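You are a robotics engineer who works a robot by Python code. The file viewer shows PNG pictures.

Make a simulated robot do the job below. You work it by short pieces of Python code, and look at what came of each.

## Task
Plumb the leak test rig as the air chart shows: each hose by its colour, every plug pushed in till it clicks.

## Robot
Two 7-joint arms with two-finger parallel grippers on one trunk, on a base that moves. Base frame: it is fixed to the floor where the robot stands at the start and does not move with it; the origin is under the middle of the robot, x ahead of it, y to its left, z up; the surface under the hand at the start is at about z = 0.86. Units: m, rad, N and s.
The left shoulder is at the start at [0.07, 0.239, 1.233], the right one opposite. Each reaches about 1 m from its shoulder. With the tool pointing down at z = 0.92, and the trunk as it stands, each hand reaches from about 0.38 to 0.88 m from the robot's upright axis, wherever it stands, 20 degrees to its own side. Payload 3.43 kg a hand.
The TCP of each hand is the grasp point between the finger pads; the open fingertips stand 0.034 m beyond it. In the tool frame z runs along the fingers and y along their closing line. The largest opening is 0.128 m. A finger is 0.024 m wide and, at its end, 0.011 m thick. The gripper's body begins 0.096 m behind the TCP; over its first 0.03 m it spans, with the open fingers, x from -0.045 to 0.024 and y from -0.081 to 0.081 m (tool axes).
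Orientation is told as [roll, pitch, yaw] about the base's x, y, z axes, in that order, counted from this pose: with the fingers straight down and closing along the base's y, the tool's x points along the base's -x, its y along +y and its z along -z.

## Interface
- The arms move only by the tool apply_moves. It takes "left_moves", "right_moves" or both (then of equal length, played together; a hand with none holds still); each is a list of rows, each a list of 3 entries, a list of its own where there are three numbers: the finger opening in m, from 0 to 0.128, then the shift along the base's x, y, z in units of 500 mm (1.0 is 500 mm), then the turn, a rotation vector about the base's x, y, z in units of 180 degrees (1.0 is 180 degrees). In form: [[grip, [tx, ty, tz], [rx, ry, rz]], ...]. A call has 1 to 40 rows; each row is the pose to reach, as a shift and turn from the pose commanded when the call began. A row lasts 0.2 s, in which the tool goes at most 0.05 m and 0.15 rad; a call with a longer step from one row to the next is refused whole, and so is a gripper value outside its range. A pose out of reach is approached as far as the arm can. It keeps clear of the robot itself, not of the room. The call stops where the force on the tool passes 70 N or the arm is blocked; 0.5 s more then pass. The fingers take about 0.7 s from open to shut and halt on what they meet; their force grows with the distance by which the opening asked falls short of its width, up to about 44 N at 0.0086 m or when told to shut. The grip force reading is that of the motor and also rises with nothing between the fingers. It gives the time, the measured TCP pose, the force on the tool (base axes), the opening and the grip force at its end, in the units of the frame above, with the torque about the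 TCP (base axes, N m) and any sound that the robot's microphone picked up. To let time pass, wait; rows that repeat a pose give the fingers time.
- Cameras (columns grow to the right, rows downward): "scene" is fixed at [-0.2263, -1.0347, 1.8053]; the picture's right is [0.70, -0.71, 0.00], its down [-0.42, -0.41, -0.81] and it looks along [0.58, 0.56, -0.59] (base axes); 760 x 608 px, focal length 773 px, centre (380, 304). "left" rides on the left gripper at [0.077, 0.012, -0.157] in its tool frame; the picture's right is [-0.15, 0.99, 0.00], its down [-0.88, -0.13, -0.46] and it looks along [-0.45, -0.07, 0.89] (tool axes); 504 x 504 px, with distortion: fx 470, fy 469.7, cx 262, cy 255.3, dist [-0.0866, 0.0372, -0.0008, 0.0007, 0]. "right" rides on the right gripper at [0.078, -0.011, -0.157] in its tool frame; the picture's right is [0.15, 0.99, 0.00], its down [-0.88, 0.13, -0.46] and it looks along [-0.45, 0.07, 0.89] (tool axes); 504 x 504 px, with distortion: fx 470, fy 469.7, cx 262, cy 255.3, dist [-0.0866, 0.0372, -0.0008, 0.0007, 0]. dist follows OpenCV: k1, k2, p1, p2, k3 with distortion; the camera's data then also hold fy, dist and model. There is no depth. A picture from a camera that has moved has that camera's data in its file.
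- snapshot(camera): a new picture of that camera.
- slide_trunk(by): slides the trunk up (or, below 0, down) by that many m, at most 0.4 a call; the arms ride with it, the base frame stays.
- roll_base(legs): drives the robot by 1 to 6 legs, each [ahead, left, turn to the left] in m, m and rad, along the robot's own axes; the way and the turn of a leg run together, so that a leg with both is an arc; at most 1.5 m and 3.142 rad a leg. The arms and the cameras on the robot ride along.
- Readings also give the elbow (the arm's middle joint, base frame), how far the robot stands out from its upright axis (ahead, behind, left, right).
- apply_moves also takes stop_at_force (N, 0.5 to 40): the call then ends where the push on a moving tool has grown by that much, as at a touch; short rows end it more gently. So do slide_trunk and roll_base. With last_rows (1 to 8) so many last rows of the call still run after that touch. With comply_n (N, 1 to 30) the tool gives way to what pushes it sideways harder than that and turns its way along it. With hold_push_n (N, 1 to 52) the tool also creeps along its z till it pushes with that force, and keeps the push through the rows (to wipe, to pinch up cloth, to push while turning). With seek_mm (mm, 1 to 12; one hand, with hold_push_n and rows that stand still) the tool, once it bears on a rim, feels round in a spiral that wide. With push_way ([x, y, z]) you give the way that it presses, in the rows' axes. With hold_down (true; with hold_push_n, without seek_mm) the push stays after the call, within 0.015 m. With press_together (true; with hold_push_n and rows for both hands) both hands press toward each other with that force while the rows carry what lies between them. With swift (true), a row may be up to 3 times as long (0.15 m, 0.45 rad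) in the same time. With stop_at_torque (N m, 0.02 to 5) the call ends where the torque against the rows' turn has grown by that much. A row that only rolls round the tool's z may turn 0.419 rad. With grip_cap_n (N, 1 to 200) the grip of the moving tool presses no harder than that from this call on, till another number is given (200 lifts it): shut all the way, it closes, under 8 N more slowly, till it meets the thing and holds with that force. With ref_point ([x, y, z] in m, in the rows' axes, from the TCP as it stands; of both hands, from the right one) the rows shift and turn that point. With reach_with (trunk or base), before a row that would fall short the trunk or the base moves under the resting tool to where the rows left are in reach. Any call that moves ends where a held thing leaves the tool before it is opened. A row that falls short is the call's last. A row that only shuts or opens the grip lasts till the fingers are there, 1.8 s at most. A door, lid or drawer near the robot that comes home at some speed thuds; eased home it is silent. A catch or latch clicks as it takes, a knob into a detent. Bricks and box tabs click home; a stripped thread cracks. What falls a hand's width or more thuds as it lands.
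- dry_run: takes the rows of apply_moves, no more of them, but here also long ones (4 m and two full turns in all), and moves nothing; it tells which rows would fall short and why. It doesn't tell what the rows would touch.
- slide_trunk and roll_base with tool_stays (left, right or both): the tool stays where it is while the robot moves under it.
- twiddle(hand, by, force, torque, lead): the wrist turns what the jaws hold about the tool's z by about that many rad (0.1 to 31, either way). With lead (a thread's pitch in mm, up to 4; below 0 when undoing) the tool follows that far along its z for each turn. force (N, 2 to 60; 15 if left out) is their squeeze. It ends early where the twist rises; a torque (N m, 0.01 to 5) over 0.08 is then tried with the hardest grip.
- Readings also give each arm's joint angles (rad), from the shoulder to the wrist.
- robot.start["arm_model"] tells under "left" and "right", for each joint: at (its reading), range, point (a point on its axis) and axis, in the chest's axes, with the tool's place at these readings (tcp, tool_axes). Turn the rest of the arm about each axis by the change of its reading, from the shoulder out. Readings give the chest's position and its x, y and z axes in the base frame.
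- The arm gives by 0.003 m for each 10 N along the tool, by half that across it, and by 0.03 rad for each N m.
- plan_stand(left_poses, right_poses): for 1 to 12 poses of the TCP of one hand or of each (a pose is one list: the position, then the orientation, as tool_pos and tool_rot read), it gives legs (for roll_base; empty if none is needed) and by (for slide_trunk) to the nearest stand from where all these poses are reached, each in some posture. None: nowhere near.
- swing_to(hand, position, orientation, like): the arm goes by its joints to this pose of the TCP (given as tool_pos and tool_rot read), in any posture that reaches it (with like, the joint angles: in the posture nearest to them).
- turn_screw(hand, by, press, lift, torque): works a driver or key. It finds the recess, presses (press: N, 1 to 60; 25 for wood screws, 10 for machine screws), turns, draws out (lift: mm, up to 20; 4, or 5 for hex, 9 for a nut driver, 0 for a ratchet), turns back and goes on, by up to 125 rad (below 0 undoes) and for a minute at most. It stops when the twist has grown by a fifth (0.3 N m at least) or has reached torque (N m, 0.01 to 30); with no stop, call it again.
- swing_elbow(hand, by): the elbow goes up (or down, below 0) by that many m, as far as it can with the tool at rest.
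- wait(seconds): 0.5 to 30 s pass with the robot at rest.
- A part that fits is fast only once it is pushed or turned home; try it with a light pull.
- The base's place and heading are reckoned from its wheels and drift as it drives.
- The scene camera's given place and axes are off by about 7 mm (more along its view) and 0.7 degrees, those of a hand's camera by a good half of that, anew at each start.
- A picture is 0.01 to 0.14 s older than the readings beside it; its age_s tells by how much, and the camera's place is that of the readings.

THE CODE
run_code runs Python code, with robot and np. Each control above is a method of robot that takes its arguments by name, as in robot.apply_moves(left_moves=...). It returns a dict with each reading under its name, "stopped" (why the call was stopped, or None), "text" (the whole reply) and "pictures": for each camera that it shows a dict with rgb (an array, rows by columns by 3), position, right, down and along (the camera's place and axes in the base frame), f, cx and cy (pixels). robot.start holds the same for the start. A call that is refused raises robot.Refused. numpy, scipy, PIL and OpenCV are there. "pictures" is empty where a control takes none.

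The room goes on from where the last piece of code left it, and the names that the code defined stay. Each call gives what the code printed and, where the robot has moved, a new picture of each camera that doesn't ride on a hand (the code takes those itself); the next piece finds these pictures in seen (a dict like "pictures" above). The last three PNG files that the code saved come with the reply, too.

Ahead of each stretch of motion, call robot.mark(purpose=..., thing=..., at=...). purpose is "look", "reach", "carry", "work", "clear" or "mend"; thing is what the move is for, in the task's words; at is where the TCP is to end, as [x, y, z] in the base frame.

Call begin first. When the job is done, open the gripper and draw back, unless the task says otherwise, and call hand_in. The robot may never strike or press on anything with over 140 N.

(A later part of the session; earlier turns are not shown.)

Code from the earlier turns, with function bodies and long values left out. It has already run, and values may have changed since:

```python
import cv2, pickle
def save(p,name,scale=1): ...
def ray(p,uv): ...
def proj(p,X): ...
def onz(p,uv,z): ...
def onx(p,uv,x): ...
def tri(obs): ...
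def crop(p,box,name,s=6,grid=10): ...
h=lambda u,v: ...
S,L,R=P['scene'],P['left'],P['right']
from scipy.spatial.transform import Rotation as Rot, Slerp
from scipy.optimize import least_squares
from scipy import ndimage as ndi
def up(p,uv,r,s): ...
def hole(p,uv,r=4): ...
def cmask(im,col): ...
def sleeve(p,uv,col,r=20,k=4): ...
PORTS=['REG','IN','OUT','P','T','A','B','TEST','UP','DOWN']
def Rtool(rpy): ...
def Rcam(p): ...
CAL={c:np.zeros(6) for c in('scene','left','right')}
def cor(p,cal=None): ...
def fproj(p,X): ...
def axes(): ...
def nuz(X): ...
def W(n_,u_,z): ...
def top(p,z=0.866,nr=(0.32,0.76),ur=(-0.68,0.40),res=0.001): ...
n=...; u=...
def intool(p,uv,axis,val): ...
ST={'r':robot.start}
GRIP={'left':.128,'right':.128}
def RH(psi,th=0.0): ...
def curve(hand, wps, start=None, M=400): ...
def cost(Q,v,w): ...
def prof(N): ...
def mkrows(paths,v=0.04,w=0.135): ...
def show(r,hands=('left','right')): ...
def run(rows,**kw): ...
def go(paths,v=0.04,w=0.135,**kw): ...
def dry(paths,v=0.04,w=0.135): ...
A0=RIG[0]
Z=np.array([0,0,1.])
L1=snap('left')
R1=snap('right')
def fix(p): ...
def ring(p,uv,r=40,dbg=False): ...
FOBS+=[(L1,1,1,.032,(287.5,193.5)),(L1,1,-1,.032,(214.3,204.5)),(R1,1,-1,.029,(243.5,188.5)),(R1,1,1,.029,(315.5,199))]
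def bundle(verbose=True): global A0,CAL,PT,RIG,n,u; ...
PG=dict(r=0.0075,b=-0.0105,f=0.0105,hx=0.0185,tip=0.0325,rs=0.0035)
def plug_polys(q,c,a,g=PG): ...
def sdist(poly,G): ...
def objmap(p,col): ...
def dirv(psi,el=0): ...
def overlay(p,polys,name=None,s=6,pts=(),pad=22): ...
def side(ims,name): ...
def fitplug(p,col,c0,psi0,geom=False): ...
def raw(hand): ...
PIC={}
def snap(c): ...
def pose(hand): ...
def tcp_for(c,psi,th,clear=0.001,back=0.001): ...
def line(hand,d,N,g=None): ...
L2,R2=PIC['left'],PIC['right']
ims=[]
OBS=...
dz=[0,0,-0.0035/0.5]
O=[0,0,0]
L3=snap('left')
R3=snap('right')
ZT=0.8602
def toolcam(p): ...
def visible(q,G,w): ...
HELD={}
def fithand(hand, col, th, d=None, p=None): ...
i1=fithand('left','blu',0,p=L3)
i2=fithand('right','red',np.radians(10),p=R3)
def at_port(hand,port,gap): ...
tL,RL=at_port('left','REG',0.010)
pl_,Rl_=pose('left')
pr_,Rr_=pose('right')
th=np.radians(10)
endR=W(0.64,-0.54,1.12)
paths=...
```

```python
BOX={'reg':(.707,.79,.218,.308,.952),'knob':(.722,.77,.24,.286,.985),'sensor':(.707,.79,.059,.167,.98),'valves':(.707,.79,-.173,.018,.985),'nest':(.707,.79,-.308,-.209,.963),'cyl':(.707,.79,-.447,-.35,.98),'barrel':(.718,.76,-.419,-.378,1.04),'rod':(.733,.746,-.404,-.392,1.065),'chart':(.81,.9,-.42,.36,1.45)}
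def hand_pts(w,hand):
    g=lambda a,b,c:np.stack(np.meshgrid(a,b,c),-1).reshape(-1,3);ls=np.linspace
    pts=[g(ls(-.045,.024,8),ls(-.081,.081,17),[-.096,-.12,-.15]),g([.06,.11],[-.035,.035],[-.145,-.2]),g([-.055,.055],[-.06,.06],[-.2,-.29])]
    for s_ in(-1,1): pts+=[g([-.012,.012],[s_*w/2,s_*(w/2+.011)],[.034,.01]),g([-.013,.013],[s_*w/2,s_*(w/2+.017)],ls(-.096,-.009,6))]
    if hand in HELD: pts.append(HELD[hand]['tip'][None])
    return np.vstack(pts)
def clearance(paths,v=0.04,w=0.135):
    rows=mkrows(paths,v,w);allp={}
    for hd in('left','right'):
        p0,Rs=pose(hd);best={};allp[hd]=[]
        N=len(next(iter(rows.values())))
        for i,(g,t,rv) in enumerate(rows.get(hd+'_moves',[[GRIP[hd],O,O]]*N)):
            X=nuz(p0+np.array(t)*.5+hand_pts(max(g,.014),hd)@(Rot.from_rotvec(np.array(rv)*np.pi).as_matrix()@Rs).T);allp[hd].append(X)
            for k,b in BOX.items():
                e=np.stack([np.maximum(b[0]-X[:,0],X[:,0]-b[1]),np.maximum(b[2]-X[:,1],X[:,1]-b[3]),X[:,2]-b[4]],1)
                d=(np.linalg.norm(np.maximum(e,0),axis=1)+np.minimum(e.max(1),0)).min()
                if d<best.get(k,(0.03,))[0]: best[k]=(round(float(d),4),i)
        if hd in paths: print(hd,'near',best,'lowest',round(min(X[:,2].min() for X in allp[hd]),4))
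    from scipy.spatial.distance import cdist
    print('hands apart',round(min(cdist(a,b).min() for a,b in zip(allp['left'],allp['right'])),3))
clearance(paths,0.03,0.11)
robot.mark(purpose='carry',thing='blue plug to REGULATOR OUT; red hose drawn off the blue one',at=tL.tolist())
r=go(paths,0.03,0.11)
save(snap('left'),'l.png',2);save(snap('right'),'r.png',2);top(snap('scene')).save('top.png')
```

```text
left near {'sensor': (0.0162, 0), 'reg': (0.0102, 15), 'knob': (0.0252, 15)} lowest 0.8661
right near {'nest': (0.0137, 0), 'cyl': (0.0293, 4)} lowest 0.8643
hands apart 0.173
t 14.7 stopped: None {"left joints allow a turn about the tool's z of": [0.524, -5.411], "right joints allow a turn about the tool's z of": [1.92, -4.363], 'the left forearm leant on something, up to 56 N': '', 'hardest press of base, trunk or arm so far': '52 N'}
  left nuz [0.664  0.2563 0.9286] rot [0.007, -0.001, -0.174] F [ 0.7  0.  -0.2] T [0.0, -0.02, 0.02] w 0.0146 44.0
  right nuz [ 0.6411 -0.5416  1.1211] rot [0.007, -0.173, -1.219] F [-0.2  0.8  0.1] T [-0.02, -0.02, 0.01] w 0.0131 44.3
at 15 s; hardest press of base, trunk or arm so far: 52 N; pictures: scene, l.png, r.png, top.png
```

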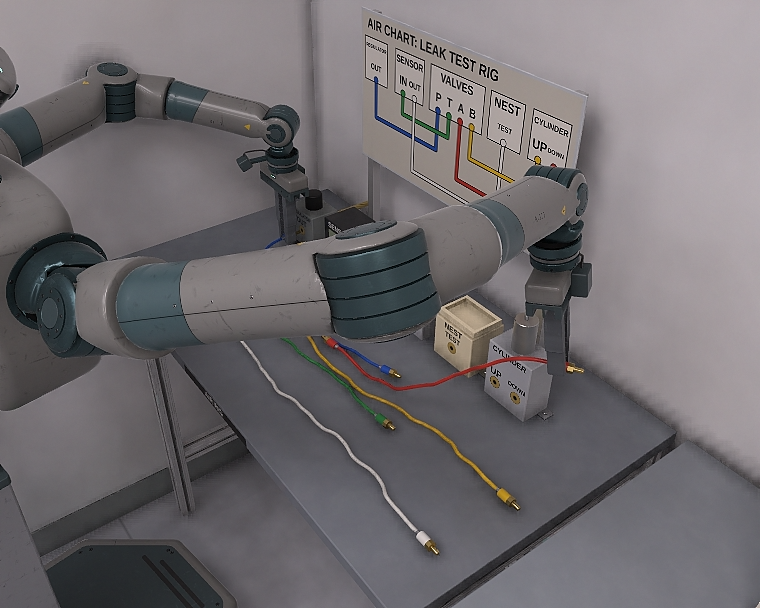

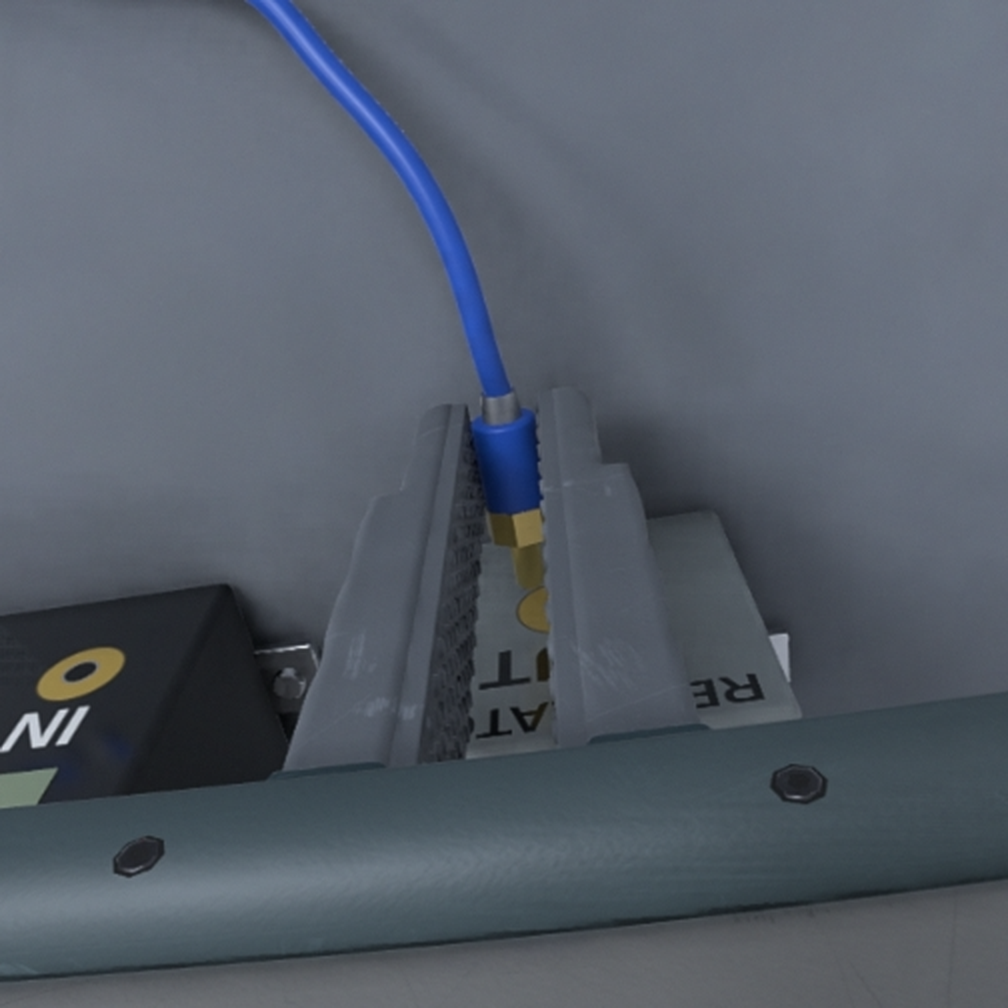

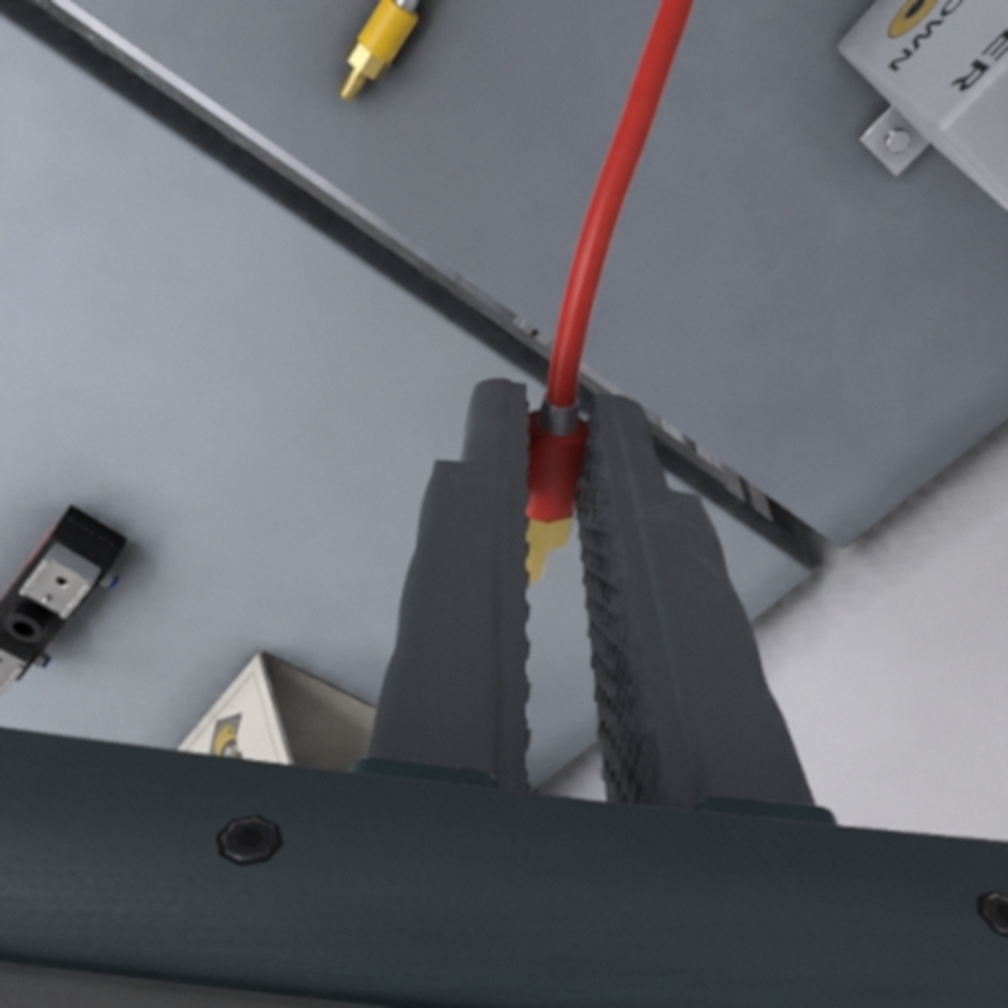

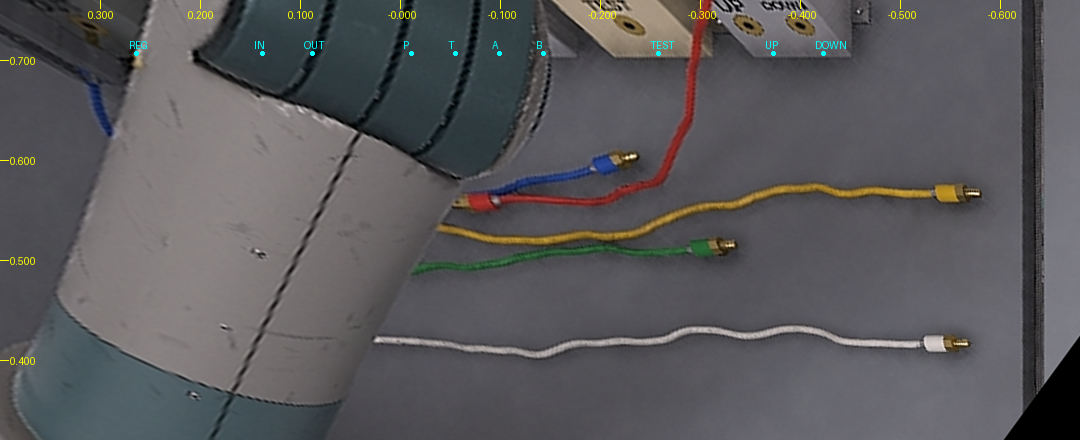

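```python
print(r['text'])
S2=PIC['scene'];L4=PIC['left']
for uv in [(45,563),(100,538),(170,497),(247,455),(200,478)]:
    X=onz(cor(S),uv,0);print(uv,X,nuz(X))
for uv in [(135,254),(272,207),(175,350),(380,606),(677,432)]:
    X=onz(cor(S),uv,ZT);print('table',uv,X,nuz(X))
crop(S2,(0,0,400,300),'c1.png',3,20);crop(S,(0,380,300,608),'c2.png',4,20)
```

```text
time: 14.7
left_tool_pos: [0.6965, 0.1466, 0.9286]
left_tool_rot: [0.007, -0.001, -0.174]
left_ft_force: [0.7, -0.1, -0.2]
left_ft_torque: [0.0, -0.02, 0.02]
left_grip_width: 0.0146
left_finger_force: 44.0
left_joint angles: [1.571, 0.464, -1.754, 1.401, -1.541, 1.384, -2.379]
left_elbow: [0.4681, 0.4044, 1.2268]
right_tool_pos: [0.5461, -0.6373, 1.1211]
right_tool_rot: [0.007, -0.173, -1.219]
right_ft_force: [-0.1, 0.8, 0.1]
right_ft_torque: [-0.02, -0.02, 0.01]
right_grip_width: 0.0131
right_finger_force: 44.3
right_joint angles: [-0.457, 2.059, 0.318, 1.59, 1.826, -1.351, 1.422]
right_elbow: [0.1905, -0.6148, 1.4063]
left joints allow a turn about the tool's z of: [0.524, -5.411]
right joints allow a turn about the tool's z of: [1.92, -4.363]
the left forearm leant on something, up to 56 N
trunk travel left (down, up): [-0.713, 0.227]
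robot x, y, heading: [0.0045, 0.0003, -0.001]
stands out: [0.751, 0.299, 0.472, 0.702]
chest position: [0.0064, -0.0106, 1.2324]
chest axes: [[1.0, -0.0001, -0.0048], [0.0001, 1.0, 0.0091], [0.0048, -0.0091, 0.9999]]
hardest press of base, trunk or arm so far: 52 N
(45, 563) [0.0584 0.4865 0.    ] [-0.0203  0.4896  0.    ]
(100, 538) [ 0.2037  0.4544 -0.    ] [ 0.1283  0.4811 -0.    ]
(170, 497) [0.4215 0.4391 0.    ] [0.3458 0.5009 0.    ]
(247, 455) [0.6824 0.4099 0.    ] [0.608  0.5139 0.    ]
(200, 478) [0.5256 0.4366 0.    ] [0.4489 0.5152 0.    ]
table (135, 254) [0.4456 0.3822 0.8602] [0.3787 0.4487 0.8602]
table (272, 207) [0.8021 0.3328 0.8602] [0.7385 0.457  0.8602]
table (175, 350) [0.3174 0.03   0.8602] [0.3084 0.0805 0.8602]
table (380, 606) [ 0.2063 -0.6246  0.8602] [ 0.3037 -0.5835  0.8602]
table (677, 432) [ 0.792  -0.7558  0.8602] [ 0.9029 -0.6192  0.8602]
at 15 s; hardest press of base, trunk or arm so far: 52 N; pictures: c1.png, c2.png
```

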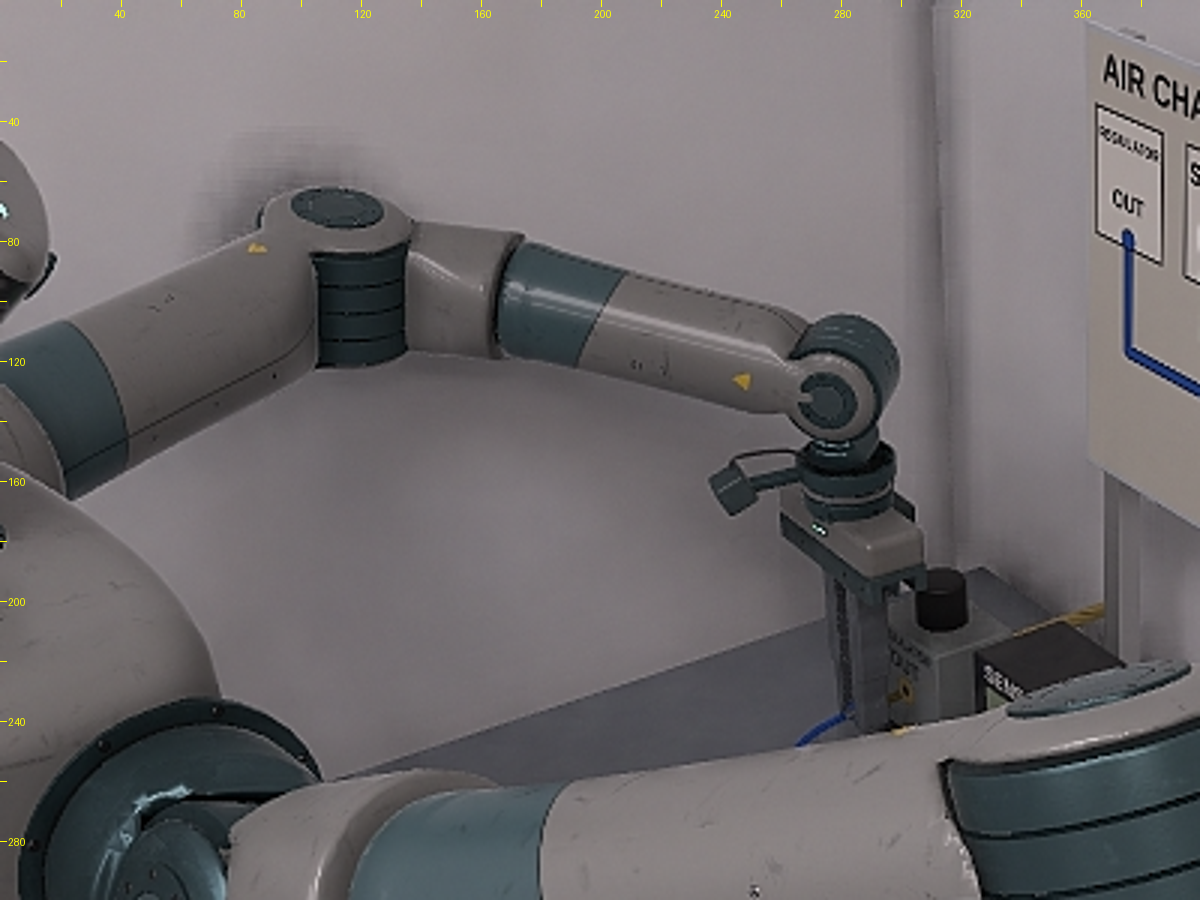

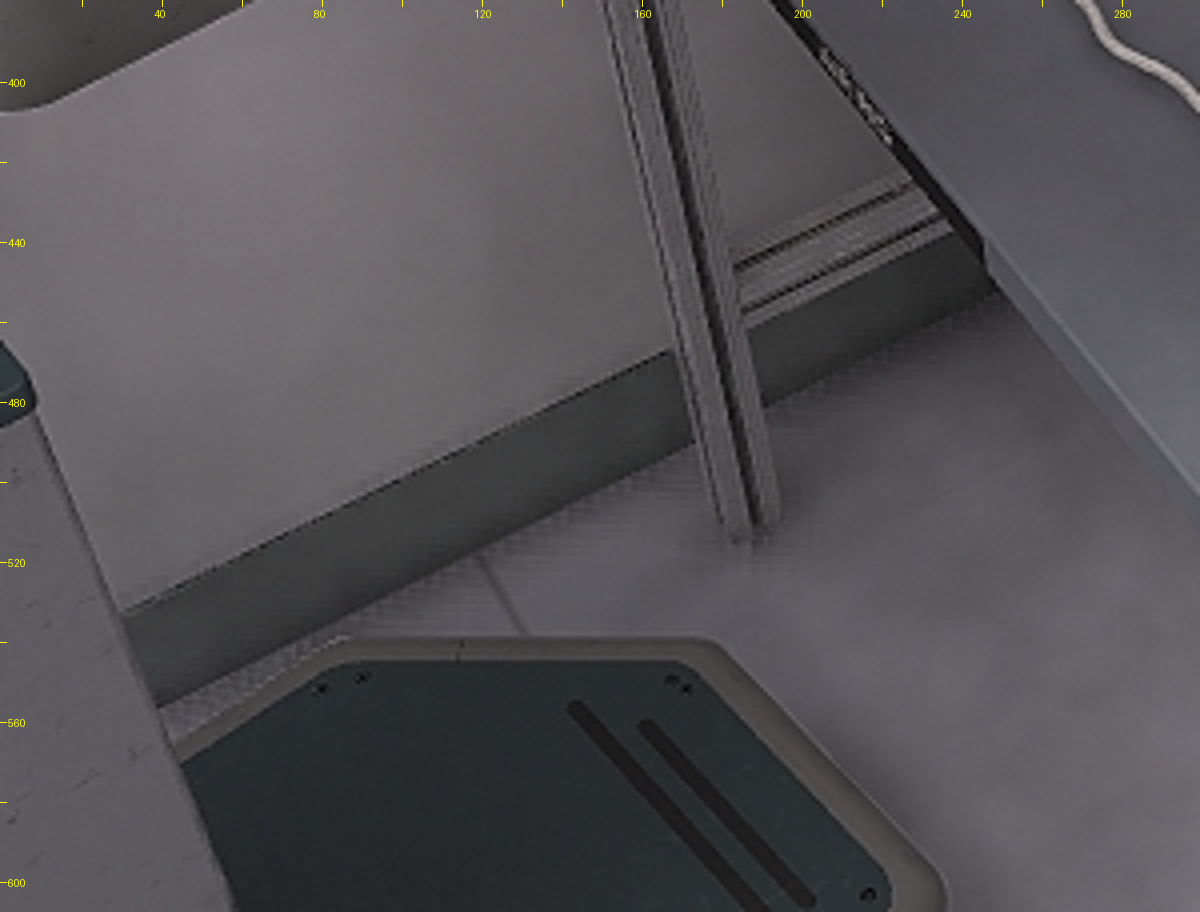

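```python
robot.mark(purpose='mend',thing='left elbow off the side wall',at=tL.tolist())
r=robot.swing_elbow(hand='left',by=0.13);ST['r']=r
print(r['text']);print(nuz(r['left_elbow']),nuz(r['left_tool_pos']))
save(snap('left'),'l.png',2)
```

```text
time: 15.5
left_tool_pos: [0.693, 0.1445, 0.9236]
left_tool_rot: [0.005, 0.009, -0.176]
left_ft_force: [-0.2, -0.2, -0.1]
left_ft_torque: [-0.03, -0.02, 0.0]
left_grip_width: 0.0146
left_finger_force: 44.1
left_joint angles: [1.573, 0.452, -1.773, 1.396, -1.531, 1.375, -2.379]
left_elbow: [0.4694, 0.3973, 1.2264]
left hand out of reach, approached as far as the arm can: row 1
right_tool_pos: [0.547, -0.6313, 1.1222]
right_tool_rot: [0.007, -0.175, -1.216]
right_ft_force: [-0.1, -0.4, -0.4]
right_ft_torque: [0.03, 0.02, -0.01]
right_grip_width: 0.0131
right_finger_force: 43.9
right_joint angles: [-0.457, 2.059, 0.314, 1.588, 1.827, -1.347, 1.419]
right_elbow: [0.1941, -0.6142, 1.4091]
the left forearm leant on something, up to 64 N
trunk travel left (down, up): [-0.713, 0.227]
robot x, y, heading: [0.0043, 0.0006, 0.001]
stands out: [0.749, 0.299, 0.471, 0.697]
chest position: [0.0046, -0.0074, 1.2326]
chest axes: [[1.0, 0.001, -0.0036], [-0.001, 1.0, 0.0062], [0.0036, -0.0062, 1.0]]
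hardest press of base, trunk or arm so far: 61 N
stops so far: 1
stopped (left hand): the arm was blocked (forearm on something outside); the commanded pose is now the measured one
[0.3997 0.4674 1.2264] [0.6609 0.2536 0.9236]
at 15 s; hardest press of base, trunk or arm so far: 61 N; pictures: scene, l.png
```

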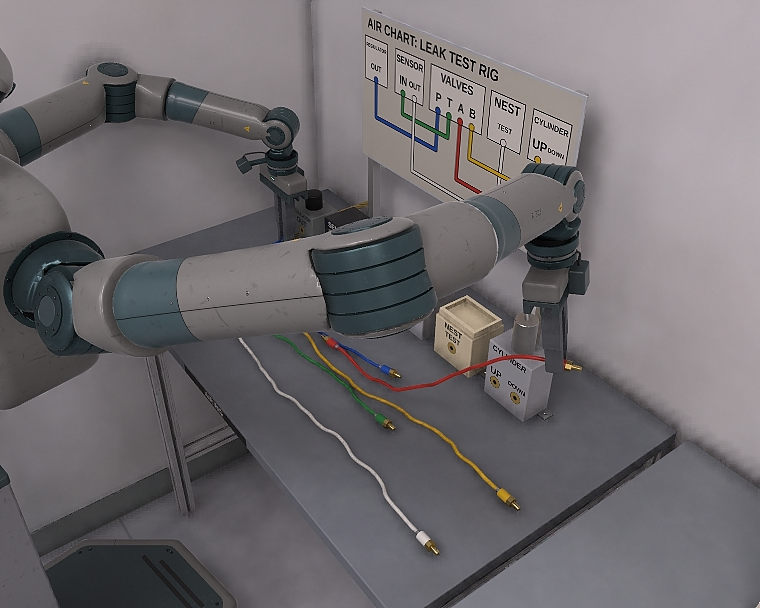

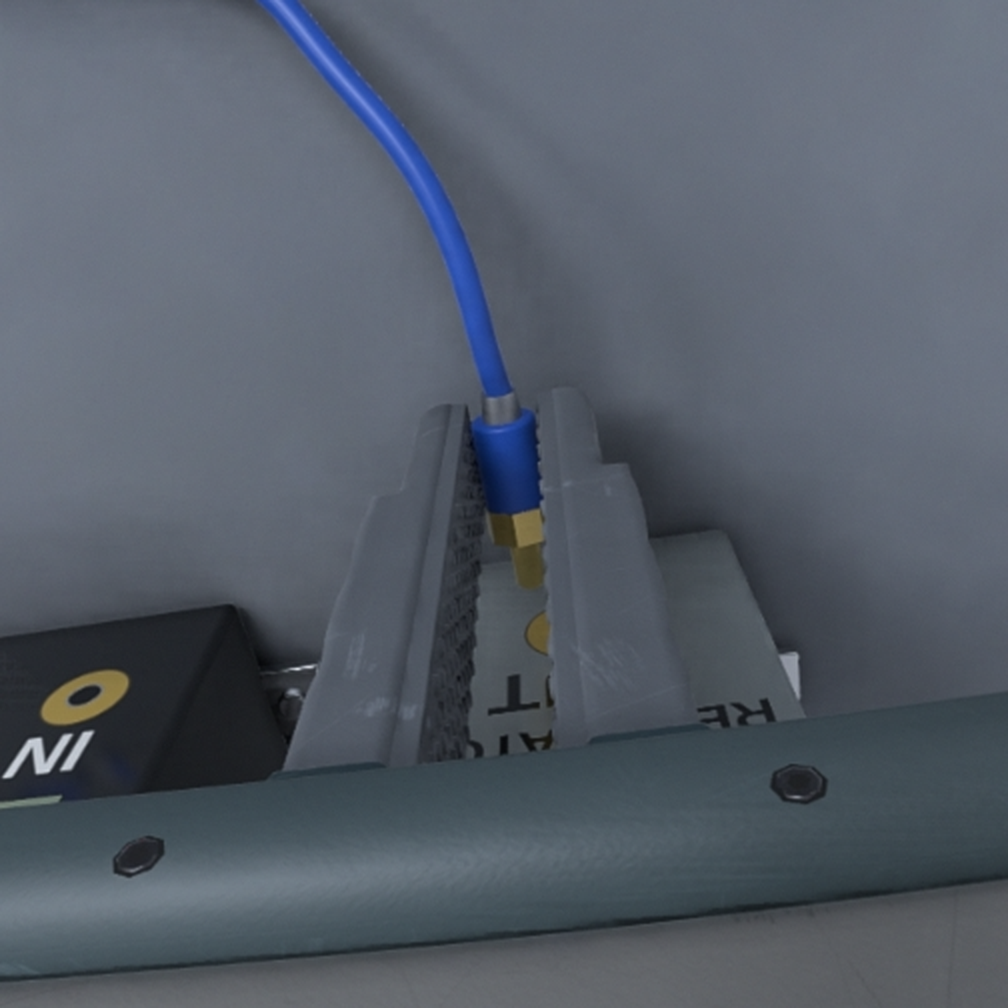

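```python
p0,Rm=pose('left');tg=p0-0.05*u+0.005*Z-0.002*n
robot.mark(purpose='mend',thing='left elbow off the side wall',at=tg.tolist())
r=go({'left':[(tg,RH(A0),None)]},v=0.02)
print(r['text']);print(nuz(r['left_elbow']))
```

```text
t 17.1 stopped: None {"left joints allow a turn about the tool's z of": [0.698, -5.236], 'the left forearm leant on something, up to 34 N': '', 'hardest press of base, trunk or arm so far': '61 N', 'stops so far': 1}
  left nuz [0.6586 0.2079 0.926 ] rot [-0.001, -0.003, -0.159] F [-0.3  1.1 -0.2] T [0.01, -0.05, 0.01] w 0.0146 43.9
time: 17.1
left_tool_pos: [0.6834, 0.0997, 0.926]
left_tool_rot: [-0.001, -0.003, -0.159]
left_ft_force: [-0.1, 1.1, -0.2]
left_ft_torque: [0.01, -0.05, 0.01]
left_grip_width: 0.0146
left_finger_force: 43.9
left_joint angles: [1.574, 0.382, -1.763, 1.415, -1.541, 1.375, -2.269]
left_elbow: [0.481, 0.3667, 1.2288]
right_tool_pos: [0.546, -0.6321, 1.1202]
right_tool_rot: [0.007, -0.175, -1.218]
right_ft_force: [0.2, 0.2, -0.3]
right_ft_torque: [0.0, 0.01, 0.01]
right_grip_width: 0.0131
right_finger_force: 44.0
right_joint angles: [-0.463, 2.054, 0.312, 1.581, 1.827, -1.344, 1.41]
right_elbow: [0.1881, -0.6138, 1.4063]
left joints allow a turn about the tool's z of: [0.698, -5.236]
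the left forearm leant on something, up to 34 N
trunk travel left (down, up): [-0.713, 0.227]
robot x, y, heading: [0.0045, 0.0004, -0.001]
stands out: [0.736, 0.299, 0.447, 0.692]
chest position: [0.0048, -0.0012, 1.2331]
chest axes: [[1.0, 0.0001, -0.0042], [-0.0001, 1.0, 0.0016], [0.0042, -0.0016, 1.0]]
hardest press of base, trunk or arm so far: 61 N
stops so far: 1
[0.4161 0.439  1.2288]
at 17 s; hardest press of base, trunk or arm so far: 61 N; pictures: scene
```

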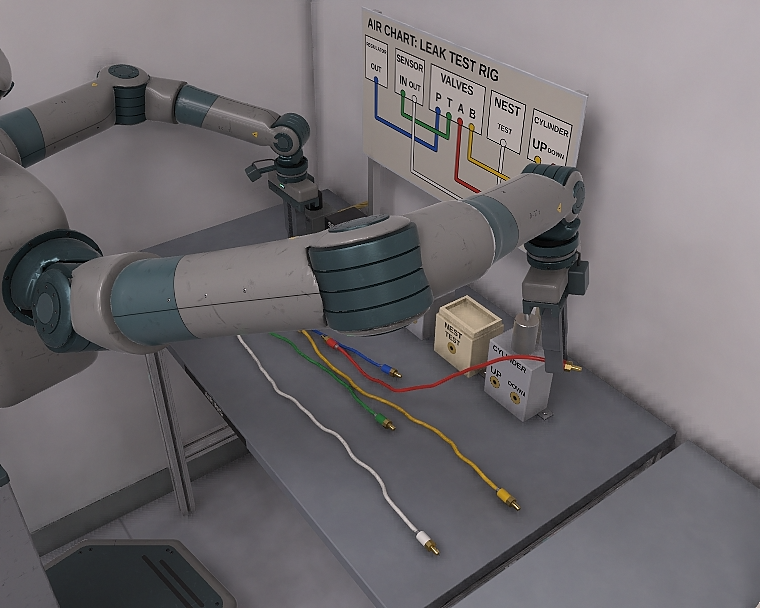

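```python
AM=robot.start['arm_model']
def fk(hand,q,r=None):
    r=r or ST['r'];m=AM[hand];Rm=np.array(r['chest axes']).T;t=np.array(r['chest position'],float);P_=[];A_=[]
    for i in range(7):
        p=np.array(m['point'][i]);a=np.array(m['axis'][i]);a=a/np.linalg.norm(a)
        P_.append(t+Rm@p);A_.append(Rm@a)
        Ri=Rot.from_rotvec(a*(q[i]-m['at'][i])).as_matrix();t=t+Rm@(p-Ri@p);Rm=Rm@Ri
    return t+Rm@np.array(m['tcp']),Rm@np.array(m['tool_axes']).T,np.array(P_),np.array(A_)
def ik(hand,q,p,Rm,ez=None):
    q=np.array(q,float)
    for it in range(30):
        t,Rt,P_,A_=fk(hand,q);e=np.r_[p-t,Rot.from_matrix(Rm@Rt.T).as_rotvec()]
        J=np.vstack([np.cross(A_,t-P_).T,A_.T])
        if ez is not None:
            J=np.vstack([J,np.r_[np.cross(A_[:3],P_[3]-P_[:3])[:,2],0,0,0,0]]);e=np.r_[e,ez-P_[3,2]]
        if np.abs(e).max()<1e-4:break
        dq=J.T@np.linalg.solve(J@J.T+1e-5*np.eye(len(e)),e);q+=dq*min(1,0.15/np.abs(dq).max())
    return q
q=np.array(r['left_joint angles']);t,Rt,P_,A_=fk('left',q);print(t,P_[3])
gp=W(0.477,0.245,0.895)
for dz_ in(0,0.04,0.08,0.12,0.15,0.17):
    q2=ik('left',q,t,Rt,P_[3,2]+dz_);q3=ik('left',q2,tL,RL);q4=q3
    for s_ in np.linspace(0,1,10): q4=ik('left',q4,tL+(gp-tL)*s_,RH(A0+1.6*s_))
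    print(dz_,q2.round(2),nuz(fk('left',q2)[2][3]),'at REG',nuz(fk('left',q3)[2][3]),'at green',nuz(fk('left',q4)[2][3]))
# check the model on the move that met the wall
qq=np.array(L3['r']['left_joint angles'])
for s_ in np.linspace(0,1,10): qq=ik('left',qq,L3['t']+(tL-L3['t'])*s_,RH(1.17+(A0-1.17)*s_))
print(qq,fk('left',qq)[2][3])
```

```text
[0.6795 0.1021 0.9302] [0.4798 0.3699 1.2283]
0 [ 1.57  0.38 -1.76  1.42 -1.54  1.38 -2.27] [0.4143 0.4419 1.2283] at REG [0.4007 0.4667 1.2265] at green [0.3415 0.5442 1.2115]
0.04 [ 1.69  0.35 -1.96  1.42 -1.41  1.24 -2.28] [0.418  0.4313 1.2683] at REG [0.4051 0.457  1.2641] at green [0.3577 0.5227 1.2826]
0.08 [ 1.79  0.3  -2.16  1.42 -1.25  1.1  -2.32] [0.4212 0.4116 1.3083] at REG [0.4097 0.439  1.3016] at green [0.3779 0.4598 1.3726]
0.12 [ 1.9   0.21 -2.38  1.42 -1.04  0.94 -2.4 ] [0.4236 0.3796 1.3483] at REG [0.4146 0.4099 1.3394] at green [0.3956 0.3022 1.4542]
0.15 [ 1.98  0.11 -2.57  1.42 -0.81  0.82 -2.53] [0.4245 0.3416 1.3783] at REG [0.4187 0.375  1.3683] at green [0.3964 0.2613 1.459 ]
0.17 [ 2.04  0.   -2.75  1.42 -0.55  0.72 -2.69] [0.4242 0.301  1.3983] at REG [0.4218 0.3364 1.3885] at green [0.3964 0.2427 1.4594]
[ 1.5661  0.4484 -1.7597  1.3707 -1.537   1.3823 -2.383 ] [0.4702 0.3967 1.2252]
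at 17 s; hardest press of base, trunk or arm so far: 61 N; pictures: none, as the robot has not moved
```

```python
robot.mark(purpose='mend',thing='left elbow raised, clear of the side wall',at=pose('left')[0].tolist())
r=robot.swing_elbow(hand='left',by=0.115);ST['r']=r
show(r);print(r['left_joint angles'],nuz(r['left_elbow']),r['stands out'])
def elbows(paths,v=0.04,w=0.135):
    rows=mkrows(paths,v,w)
    for hd in paths:
        q=np.array(ST['r'][hd+'_joint angles']);p0,Rs=fk(hd,q)[:2];E=[];mg=9;rg=np.array(AM[hd]['range'])
        for g,t,rv in rows[hd+'_moves']:
            q=ik(hd,q,p0+np.array(t)*.5,Rot.from_rotvec(np.array(rv)*np.pi).as_matrix()@Rs);E.append(nuz(fk(hd,q)[2][3]))
            mg=min(mg,np.minimum(q-rg[:,0],rg[:,1]-q).min())
        E=np.array(E);print(hd,'elbow max u %.3f (wall 0.467) min z %.2f end'%(E[:,1].max(),E[:,2].min()),E[-1],'q',q.round(2),'joint margin %.2f'%mg)
def check(paths,v=0.04,w=0.135): clearance(paths,v,w);elbows(paths,v,w);dry(paths,v,w)
L5=snap('left');save(L5,'l.png',2)
i1=fithand('left','blu',0,HELD['left']['d']);i2=fithand('right','red',np.radians(10),HELD['right']['d']);side([i1,i2],'c1.png')
crop(snap('scene'),(260,300,420,440),'c2.png',6)
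```

```text
t 21.5 stopped: None {'hardest press of base, trunk or arm so far': '61 N', 'stops so far': 1}
  left nuz [0.6585 0.2083 0.9258] rot [-0.002, -0.003, -0.159] F [-0.1  0.1 -0.6] T [0.0, -0.04, -0.01] w 0.0146 44.0
  right nuz [ 0.6403 -0.536   1.1205] rot [0.007, -0.175, -1.218] F [-0.2  0.4  0. ] T [-0.02, -0.03, -0.01] w 0.0131 43.8
[1.904, 0.209, -2.382, 1.417, -1.038, 0.942, -2.403] [0.4225 0.3778 1.3508] [0.742, 0.299, 0.388, 0.692]
left blu in tool [-0.0019 -0.0001  0.0282] [-0.9999  0.0169  0.    ] tip [-0.0334  0.0004  0.0282]
right red in tool [-0.0044 -0.0003  0.0289] [-0.9848  0.0042  0.1736] tip [-0.0354 -0.0001  0.0343]
at 22 s; hardest press of base, trunk or arm so far: 61 N; pictures: scene, l.png, c1.png, c2.png
```

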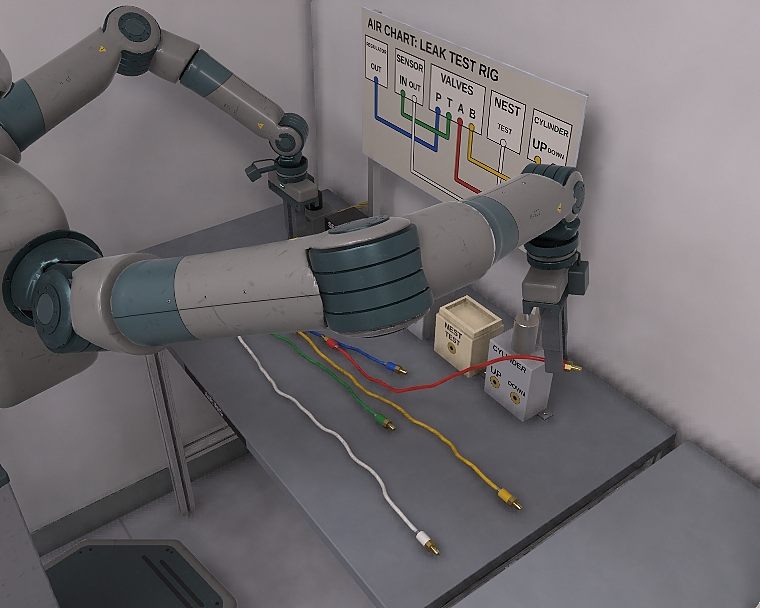

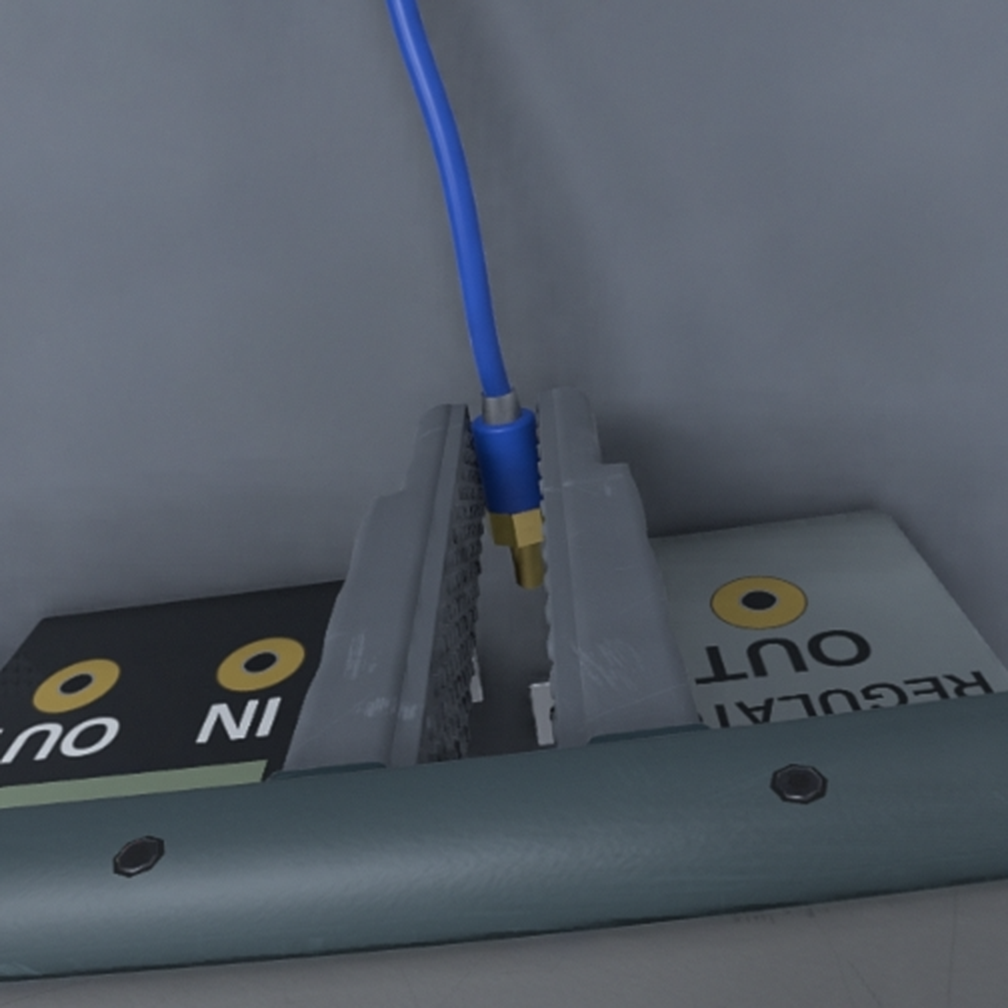

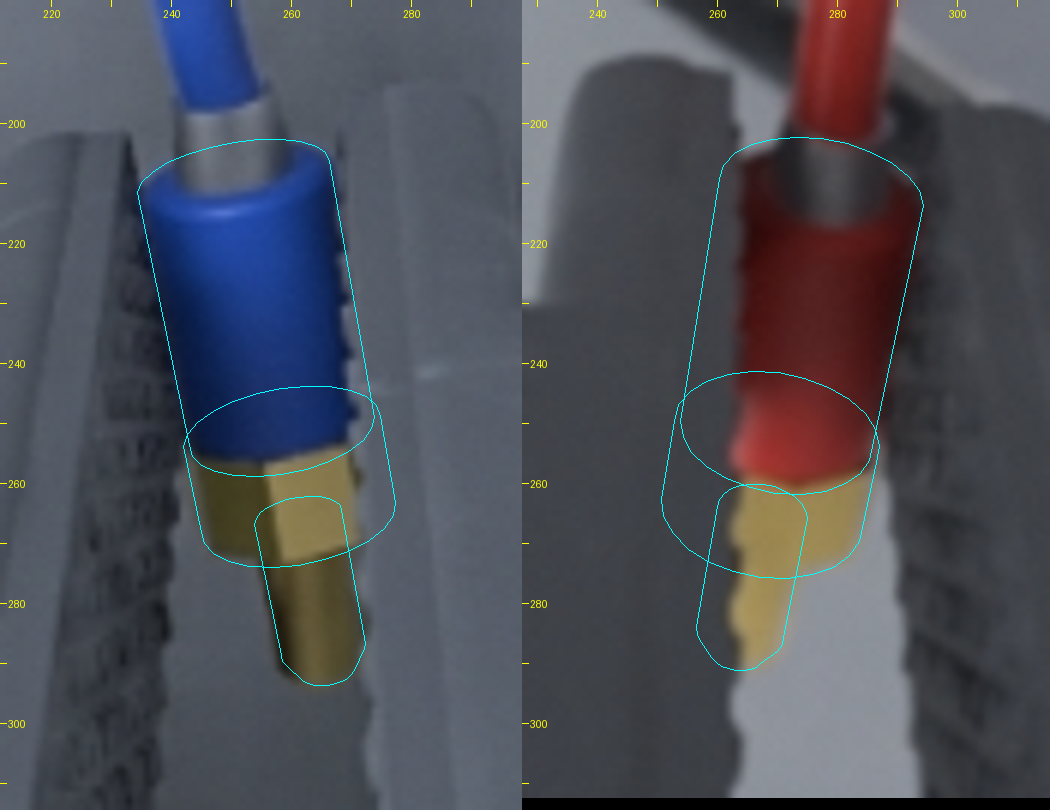

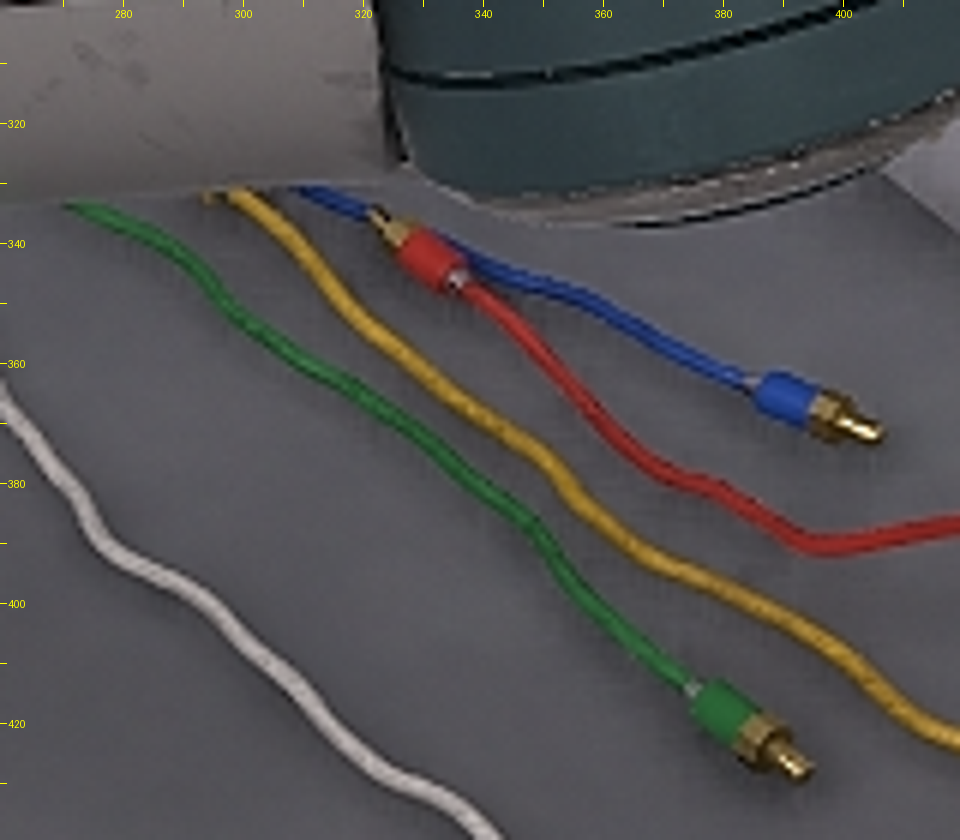

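```python
RRING=0.0115
def portfit(p,k,held=False,freeR=False,quiet=False):
    q=cor(p);im=p['rgb'].astype(float)+4
    y=(im[...,0]-im[...,2])/im.sum(-1)*3
    t=np.linspace(0,2*np.pi,40,endpoint=False);cir=np.outer(np.cos(t),u)+np.outer(np.sin(t),Z)
    pol=lambda x:[fproj(q,PT[k]+x[0]*u+x[1]*Z+cir*rr) for rr in(x[2],0.0058)]
    x=np.array([0,0,RRING]);hd=p['cam']
    for bl,mg in((3,14),(0.7,5)):
        pl=pol(x);lo=np.clip(pl[0].min(0)-mg,0,503).astype(int);hi=np.clip(pl[0].max(0)+mg,0,504).astype(int)
        G=np.stack(np.meshgrid(np.arange(lo[0],hi[0]),np.arange(lo[1],hi[1])),-1).reshape(-1,2)
        G=G[sdist(pl[0],G)<mg]
        if held:
            tq=toolcam(p);pp=plug_polys(tq,HELD[hd]['c'],HELD[hd]['a'])
            G=G[visible(tq,G,p['r'][hd+'_grip_width'])&(np.minimum.reduce([sdist(a,G) for a in pp[:3]])>2)]
        v=y[G[:,1],G[:,0]];a,b=np.percentile(v[sdist(pl[0],G)>0],35),np.percentile(v,88);tg=np.clip((v-a)/(b-a),0,1)
        sg=lambda d:1/(1+np.exp(np.clip(d/(bl*.6),-30,30)))
        m=3 if(freeR and bl<1) else 2
        def f(z):
            pl=pol(np.r_[z,x[m:]]);return sg(sdist(pl[0],G))*(1-sg(sdist(pl[1],G)))-tg
        s=least_squares(f,x[:m],x_scale=.001,max_nfev=30);x[:m]=s.x
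    X=PT[k]+x[0]*u+x[1]*Z
    if not quiet: print(k,'seen du,dz,R (mm)',(x*1000).round(2),'rms',round(np.sqrt(np.mean(s.fun**2)),3))
    return X,fproj(q,X)[0],overlay(p,pol(x)+(plug_polys(toolcam(p),HELD[hd]['c'],HELD[hd]['a'])[1:3] if held else []))
ims=[]
OBS=[o for o in OBS if not(o[1] in PORTS and any(o[0] is p for p in(L1,L2,R1,R2)))]
for p,k in[(L5,'REG'),(L5,'IN'),(L5,'OUT'),(L1,'OUT'),(L2,'OUT'),(R1,'TEST'),(R1,'DOWN'),(R2,'TEST')]:
    X,uv,im=portfit(p,k,freeR=True);OBS.append((p,k,uv,0.5));ims.append(im)
import inspect
OBS+=[(L5,'tb_senFR',np.array(h(42,619)),1.2),(L5,'tb_regFL',np.array(h(888,508)),1.2),(L4,'tb_regFL',np.array(h(716,510)),2.5)][:1]
s=bundle();side(ims[:3],'c1.png')
```

```text
REG seen du,dz,R (mm) [ 0.43 -2.81 11.46] rms 0.155
IN seen du,dz,R (mm) [-0.42 -3.03 11.93] rms 0.169
OUT seen du,dz,R (mm) [-0.94 -3.13 11.87] rms 0.173
OUT seen du,dz,R (mm) [ 0.93 -1.34 11.72] rms 0.179
OUT seen du,dz,R (mm) [ 0.11 -0.48 11.56] rms 0.18
TEST seen du,dz,R (mm) [-1.15  0.12 11.18] rms 0.142
DOWN seen du,dz,R (mm) [-1.38  0.11 11.35] rms 0.22
TEST seen du,dz,R (mm) [-0.39 -1.18 11.3 ] rms 0.162
cost 42.016310071704766 303 max 5.511690561684645
{'scene': array([ 0.0011, -0.0021,  0.0051, -0.0015,  0.005 , -0.0039]), 'left': array([ 0.002 , -0.0018, -0.0102,  0.0034,  0.0033,  0.0046]), 'right': array([-0.0054, -0.0019,  0.0005, -0.0033, -0.0004,  0.0006])}
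rig [-0.1605  0.7042  0.9029  0.8652  0.0116  0.0335] sd [0.002  0.0008 0.0017 0.0019 0.0002 0.0009]
u [ 0.2617  0.1376  0.0879 -0.0107 -0.0546 -0.0986 -0.1424 -0.2563 -0.3704 -0.4197] [0.0019 0.0016 0.0015 0.0015 0.0015 0.0015 0.0015 0.0016 0.0018 0.0021]
off [[ 0.     -0.     -0.    ]
 [-0.7904  0.8419 -0.4687]
 [ 0.9432  1.5344 -0.1412]
 [-1.1755  1.7685 -0.2374]
 [-0.9895  0.4437  0.4811]
 [-0.4282  1.2886 -0.0074]
 [-0.6446  0.3435  0.2637]
 [-0.4192 -0.9807  2.5623]] [0.0014 0.0019]
at 22 s; hardest press of base, trunk or arm so far: 61 N; pictures: c1.png
```

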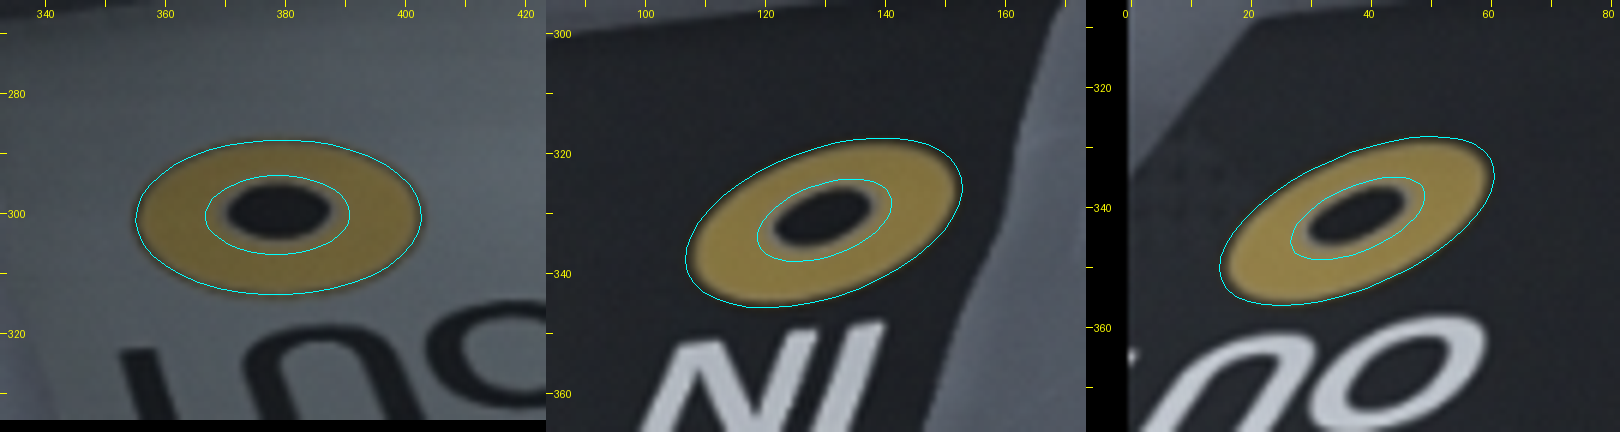

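```python
def bundle(verbose=True):
    global CAL,PT,RIG,n,u,A0
    names=sorted({o[1] for o in OBS if o[1] not in PORTS})
    pics=[]
    for o in OBS+FOBS:
        if not any(o[0] is q for q in pics): pics.append(o[0])
    idx={id(p):i for i,p in enumerate(pics)}
    X0=[tri([(o[0],o[2]) for o in OBS if o[1]==k])[0] for k in names]
    u0=[nuz(PT[k])[1] for k in PORTS];m=54+3*len(names)
    x0=np.r_[np.zeros(18),RIG,u0,np.zeros(20),np.ravel(X0),np.zeros(6*len(pics)),0,0]
    def unpack(x):
        cal={c:x[6*i:6*i+6] for i,c in enumerate(('scene','left','right'))}
        a,n0,zp,zt,pw,pz=x[18:24]
        n=np.array([np.cos(a),np.sin(a),0]);u=np.array([-np.sin(a),np.cos(a),0])
        pt={k:n*(n0+x[34+i])+u*x[24+i]+[0,0,zp+x[44+i]] for i,k in enumerate(PORTS)}
        pt.update({k:x[54+3*i:57+3*i] for i,k in enumerate(names)})
        return cal,pt
    def f(x):
        cal,pt=unpack(x); a,n0,zp,zt,pw,pz=x[18:24]
        cp=[cor(p,cal) for p in pics];off=x[m:-2].reshape(-1,6)
        r=[]
        for p,k,uv,sg in OBS:
            i=idx[id(p)];X=pt[k]
            if p['cam']!='scene': X=X-off[i,:3]-np.cross(off[i,3:],X-p['t'])
            r+=list((fproj(cp[i],X)[0]-uv)/sg)
        for p,sx,sy,w,uv in FOBS: r+=list((fproj(cp[idx[id(p)]],p['t']+p['Rt']@np.array([sx*pw,sy*(w+x[-1-(p['cam']=='left')])/2,pz]))[0]-uv)/1.0)
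        r+=list(cal['scene']/[.006,.006,.012,.01,.01,.01])
        for c in('left','right'): r+=list(cal[c]/[.003,.003,.006,.006,.006,.006])
        r+=[(zt-.8602)/.0005,(pw-.0115)/.001,(pz-.034)/.0004]+list(x[34:54]/0.0002)+list((off/([.0015]*3+[.003]*3)).ravel())+list(x[-2:]/.001)
        for k in names:
            if k.startswith('pl_'): r.append((pt[k][2]-zt-.0073)/.0005)
            if k.startswith('tb_'): r.append((pt[k][2]-zt)/.0005)
        return np.array(r)
    s=least_squares(f,x0,x_scale=0.003,max_nfev=8);s=least_squares(f,s.x,x_scale=0.003,loss='soft_l1',f_scale=1.5,max_nfev=20)
    CAL,PT=unpack(s.x);RIG=s.x[18:24];n,u=axes();A0=RIG[0]
    for p,o in zip(pics,s.x[m:-2].reshape(-1,6)): p['off']=o
    if verbose:
        sd=np.sqrt(np.diag(np.linalg.inv(s.jac.T@s.jac)))
        print('cost',s.cost,len(s.fun),'max',np.abs(s.fun).max());print(CAL);print('rig',RIG,'sd',sd[18:24]);print('u',s.x[24:34]);print('off',(s.x[m:-2].reshape(-1,6)*1000).round(1),s.x[-2:])
        print([(o[1],o[0]['cam'],idx[id(o[0])],s.fun[2*i:2*i+2].round(1).tolist()) for i,o in enumerate(OBS) if np.abs(s.fun[2*i:2*i+2]).max()>1.8])
    return s
s=bundle()
def rel(p,X):
    o=p.get('off',np.zeros(6));return X-o[:3]-np.cross(o[3:],X-p['t'])
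print('REG as L5 sees it',nuz(rel(L5,PT['REG'])),'blue as L2',nuz(rel(L2,PT['pl_blueL'])),'red as R2',nuz(rel(R2,PT['pl_redR'])))
```

```text
cost 23.45742655276938 303 max 5.5399631099682365
{'scene': array([ 0.0014,  0.0041, -0.0031,  0.0003,  0.0064, -0.0055]), 'left': array([ 0.0018, -0.002 , -0.009 ,  0.0033,  0.0041,  0.0046]), 'right': array([-0.0046, -0.0021,  0.002 , -0.003 , -0.0036,  0.0002])}
rig [-0.1603  0.7065  0.8986  0.8601  0.0116  0.0339] sd [0.0022 0.0008 0.0007 0.0005 0.0002 0.0004]
u [ 0.2627  0.1375  0.0874 -0.0119 -0.0561 -0.1002 -0.1441 -0.2585 -0.3736 -0.4238]
off [[ 0.  -0.   0.  -0.  -0.  -0. ]
 [-0.9  0.5  0.1  0.8  0.9 -1.1]
 [ 0.7 -0.1 -0.3 -0.3 -0.8 -0.3]
 [ 0.   1.  -0.6  0.2  0.1  0.5]
 [-0.5 -0.9  0.8  0.6  0.6 -0.6]
 [ 0.  -0.  -0.4  0.  -0.1 -0.2]
 [ 0.2  0.   0.1 -0.4  0.2  0.9]
 [ 0.5 -0.3  1.  -0.4 -0.2 -0.1]] [0.001  0.0013]
[('senTFR', 'scene', 0, [-5.5, 1.6])]
REG as L5 sees it [0.7059 0.2629 0.8975] blue as L2 [0.6533 0.1223 0.8679] red as R2 [ 0.6702 -0.3132  0.8671]
at 22 s; hardest press of base, trunk or arm so far: 61 N; pictures: none, as the robot has not moved
```

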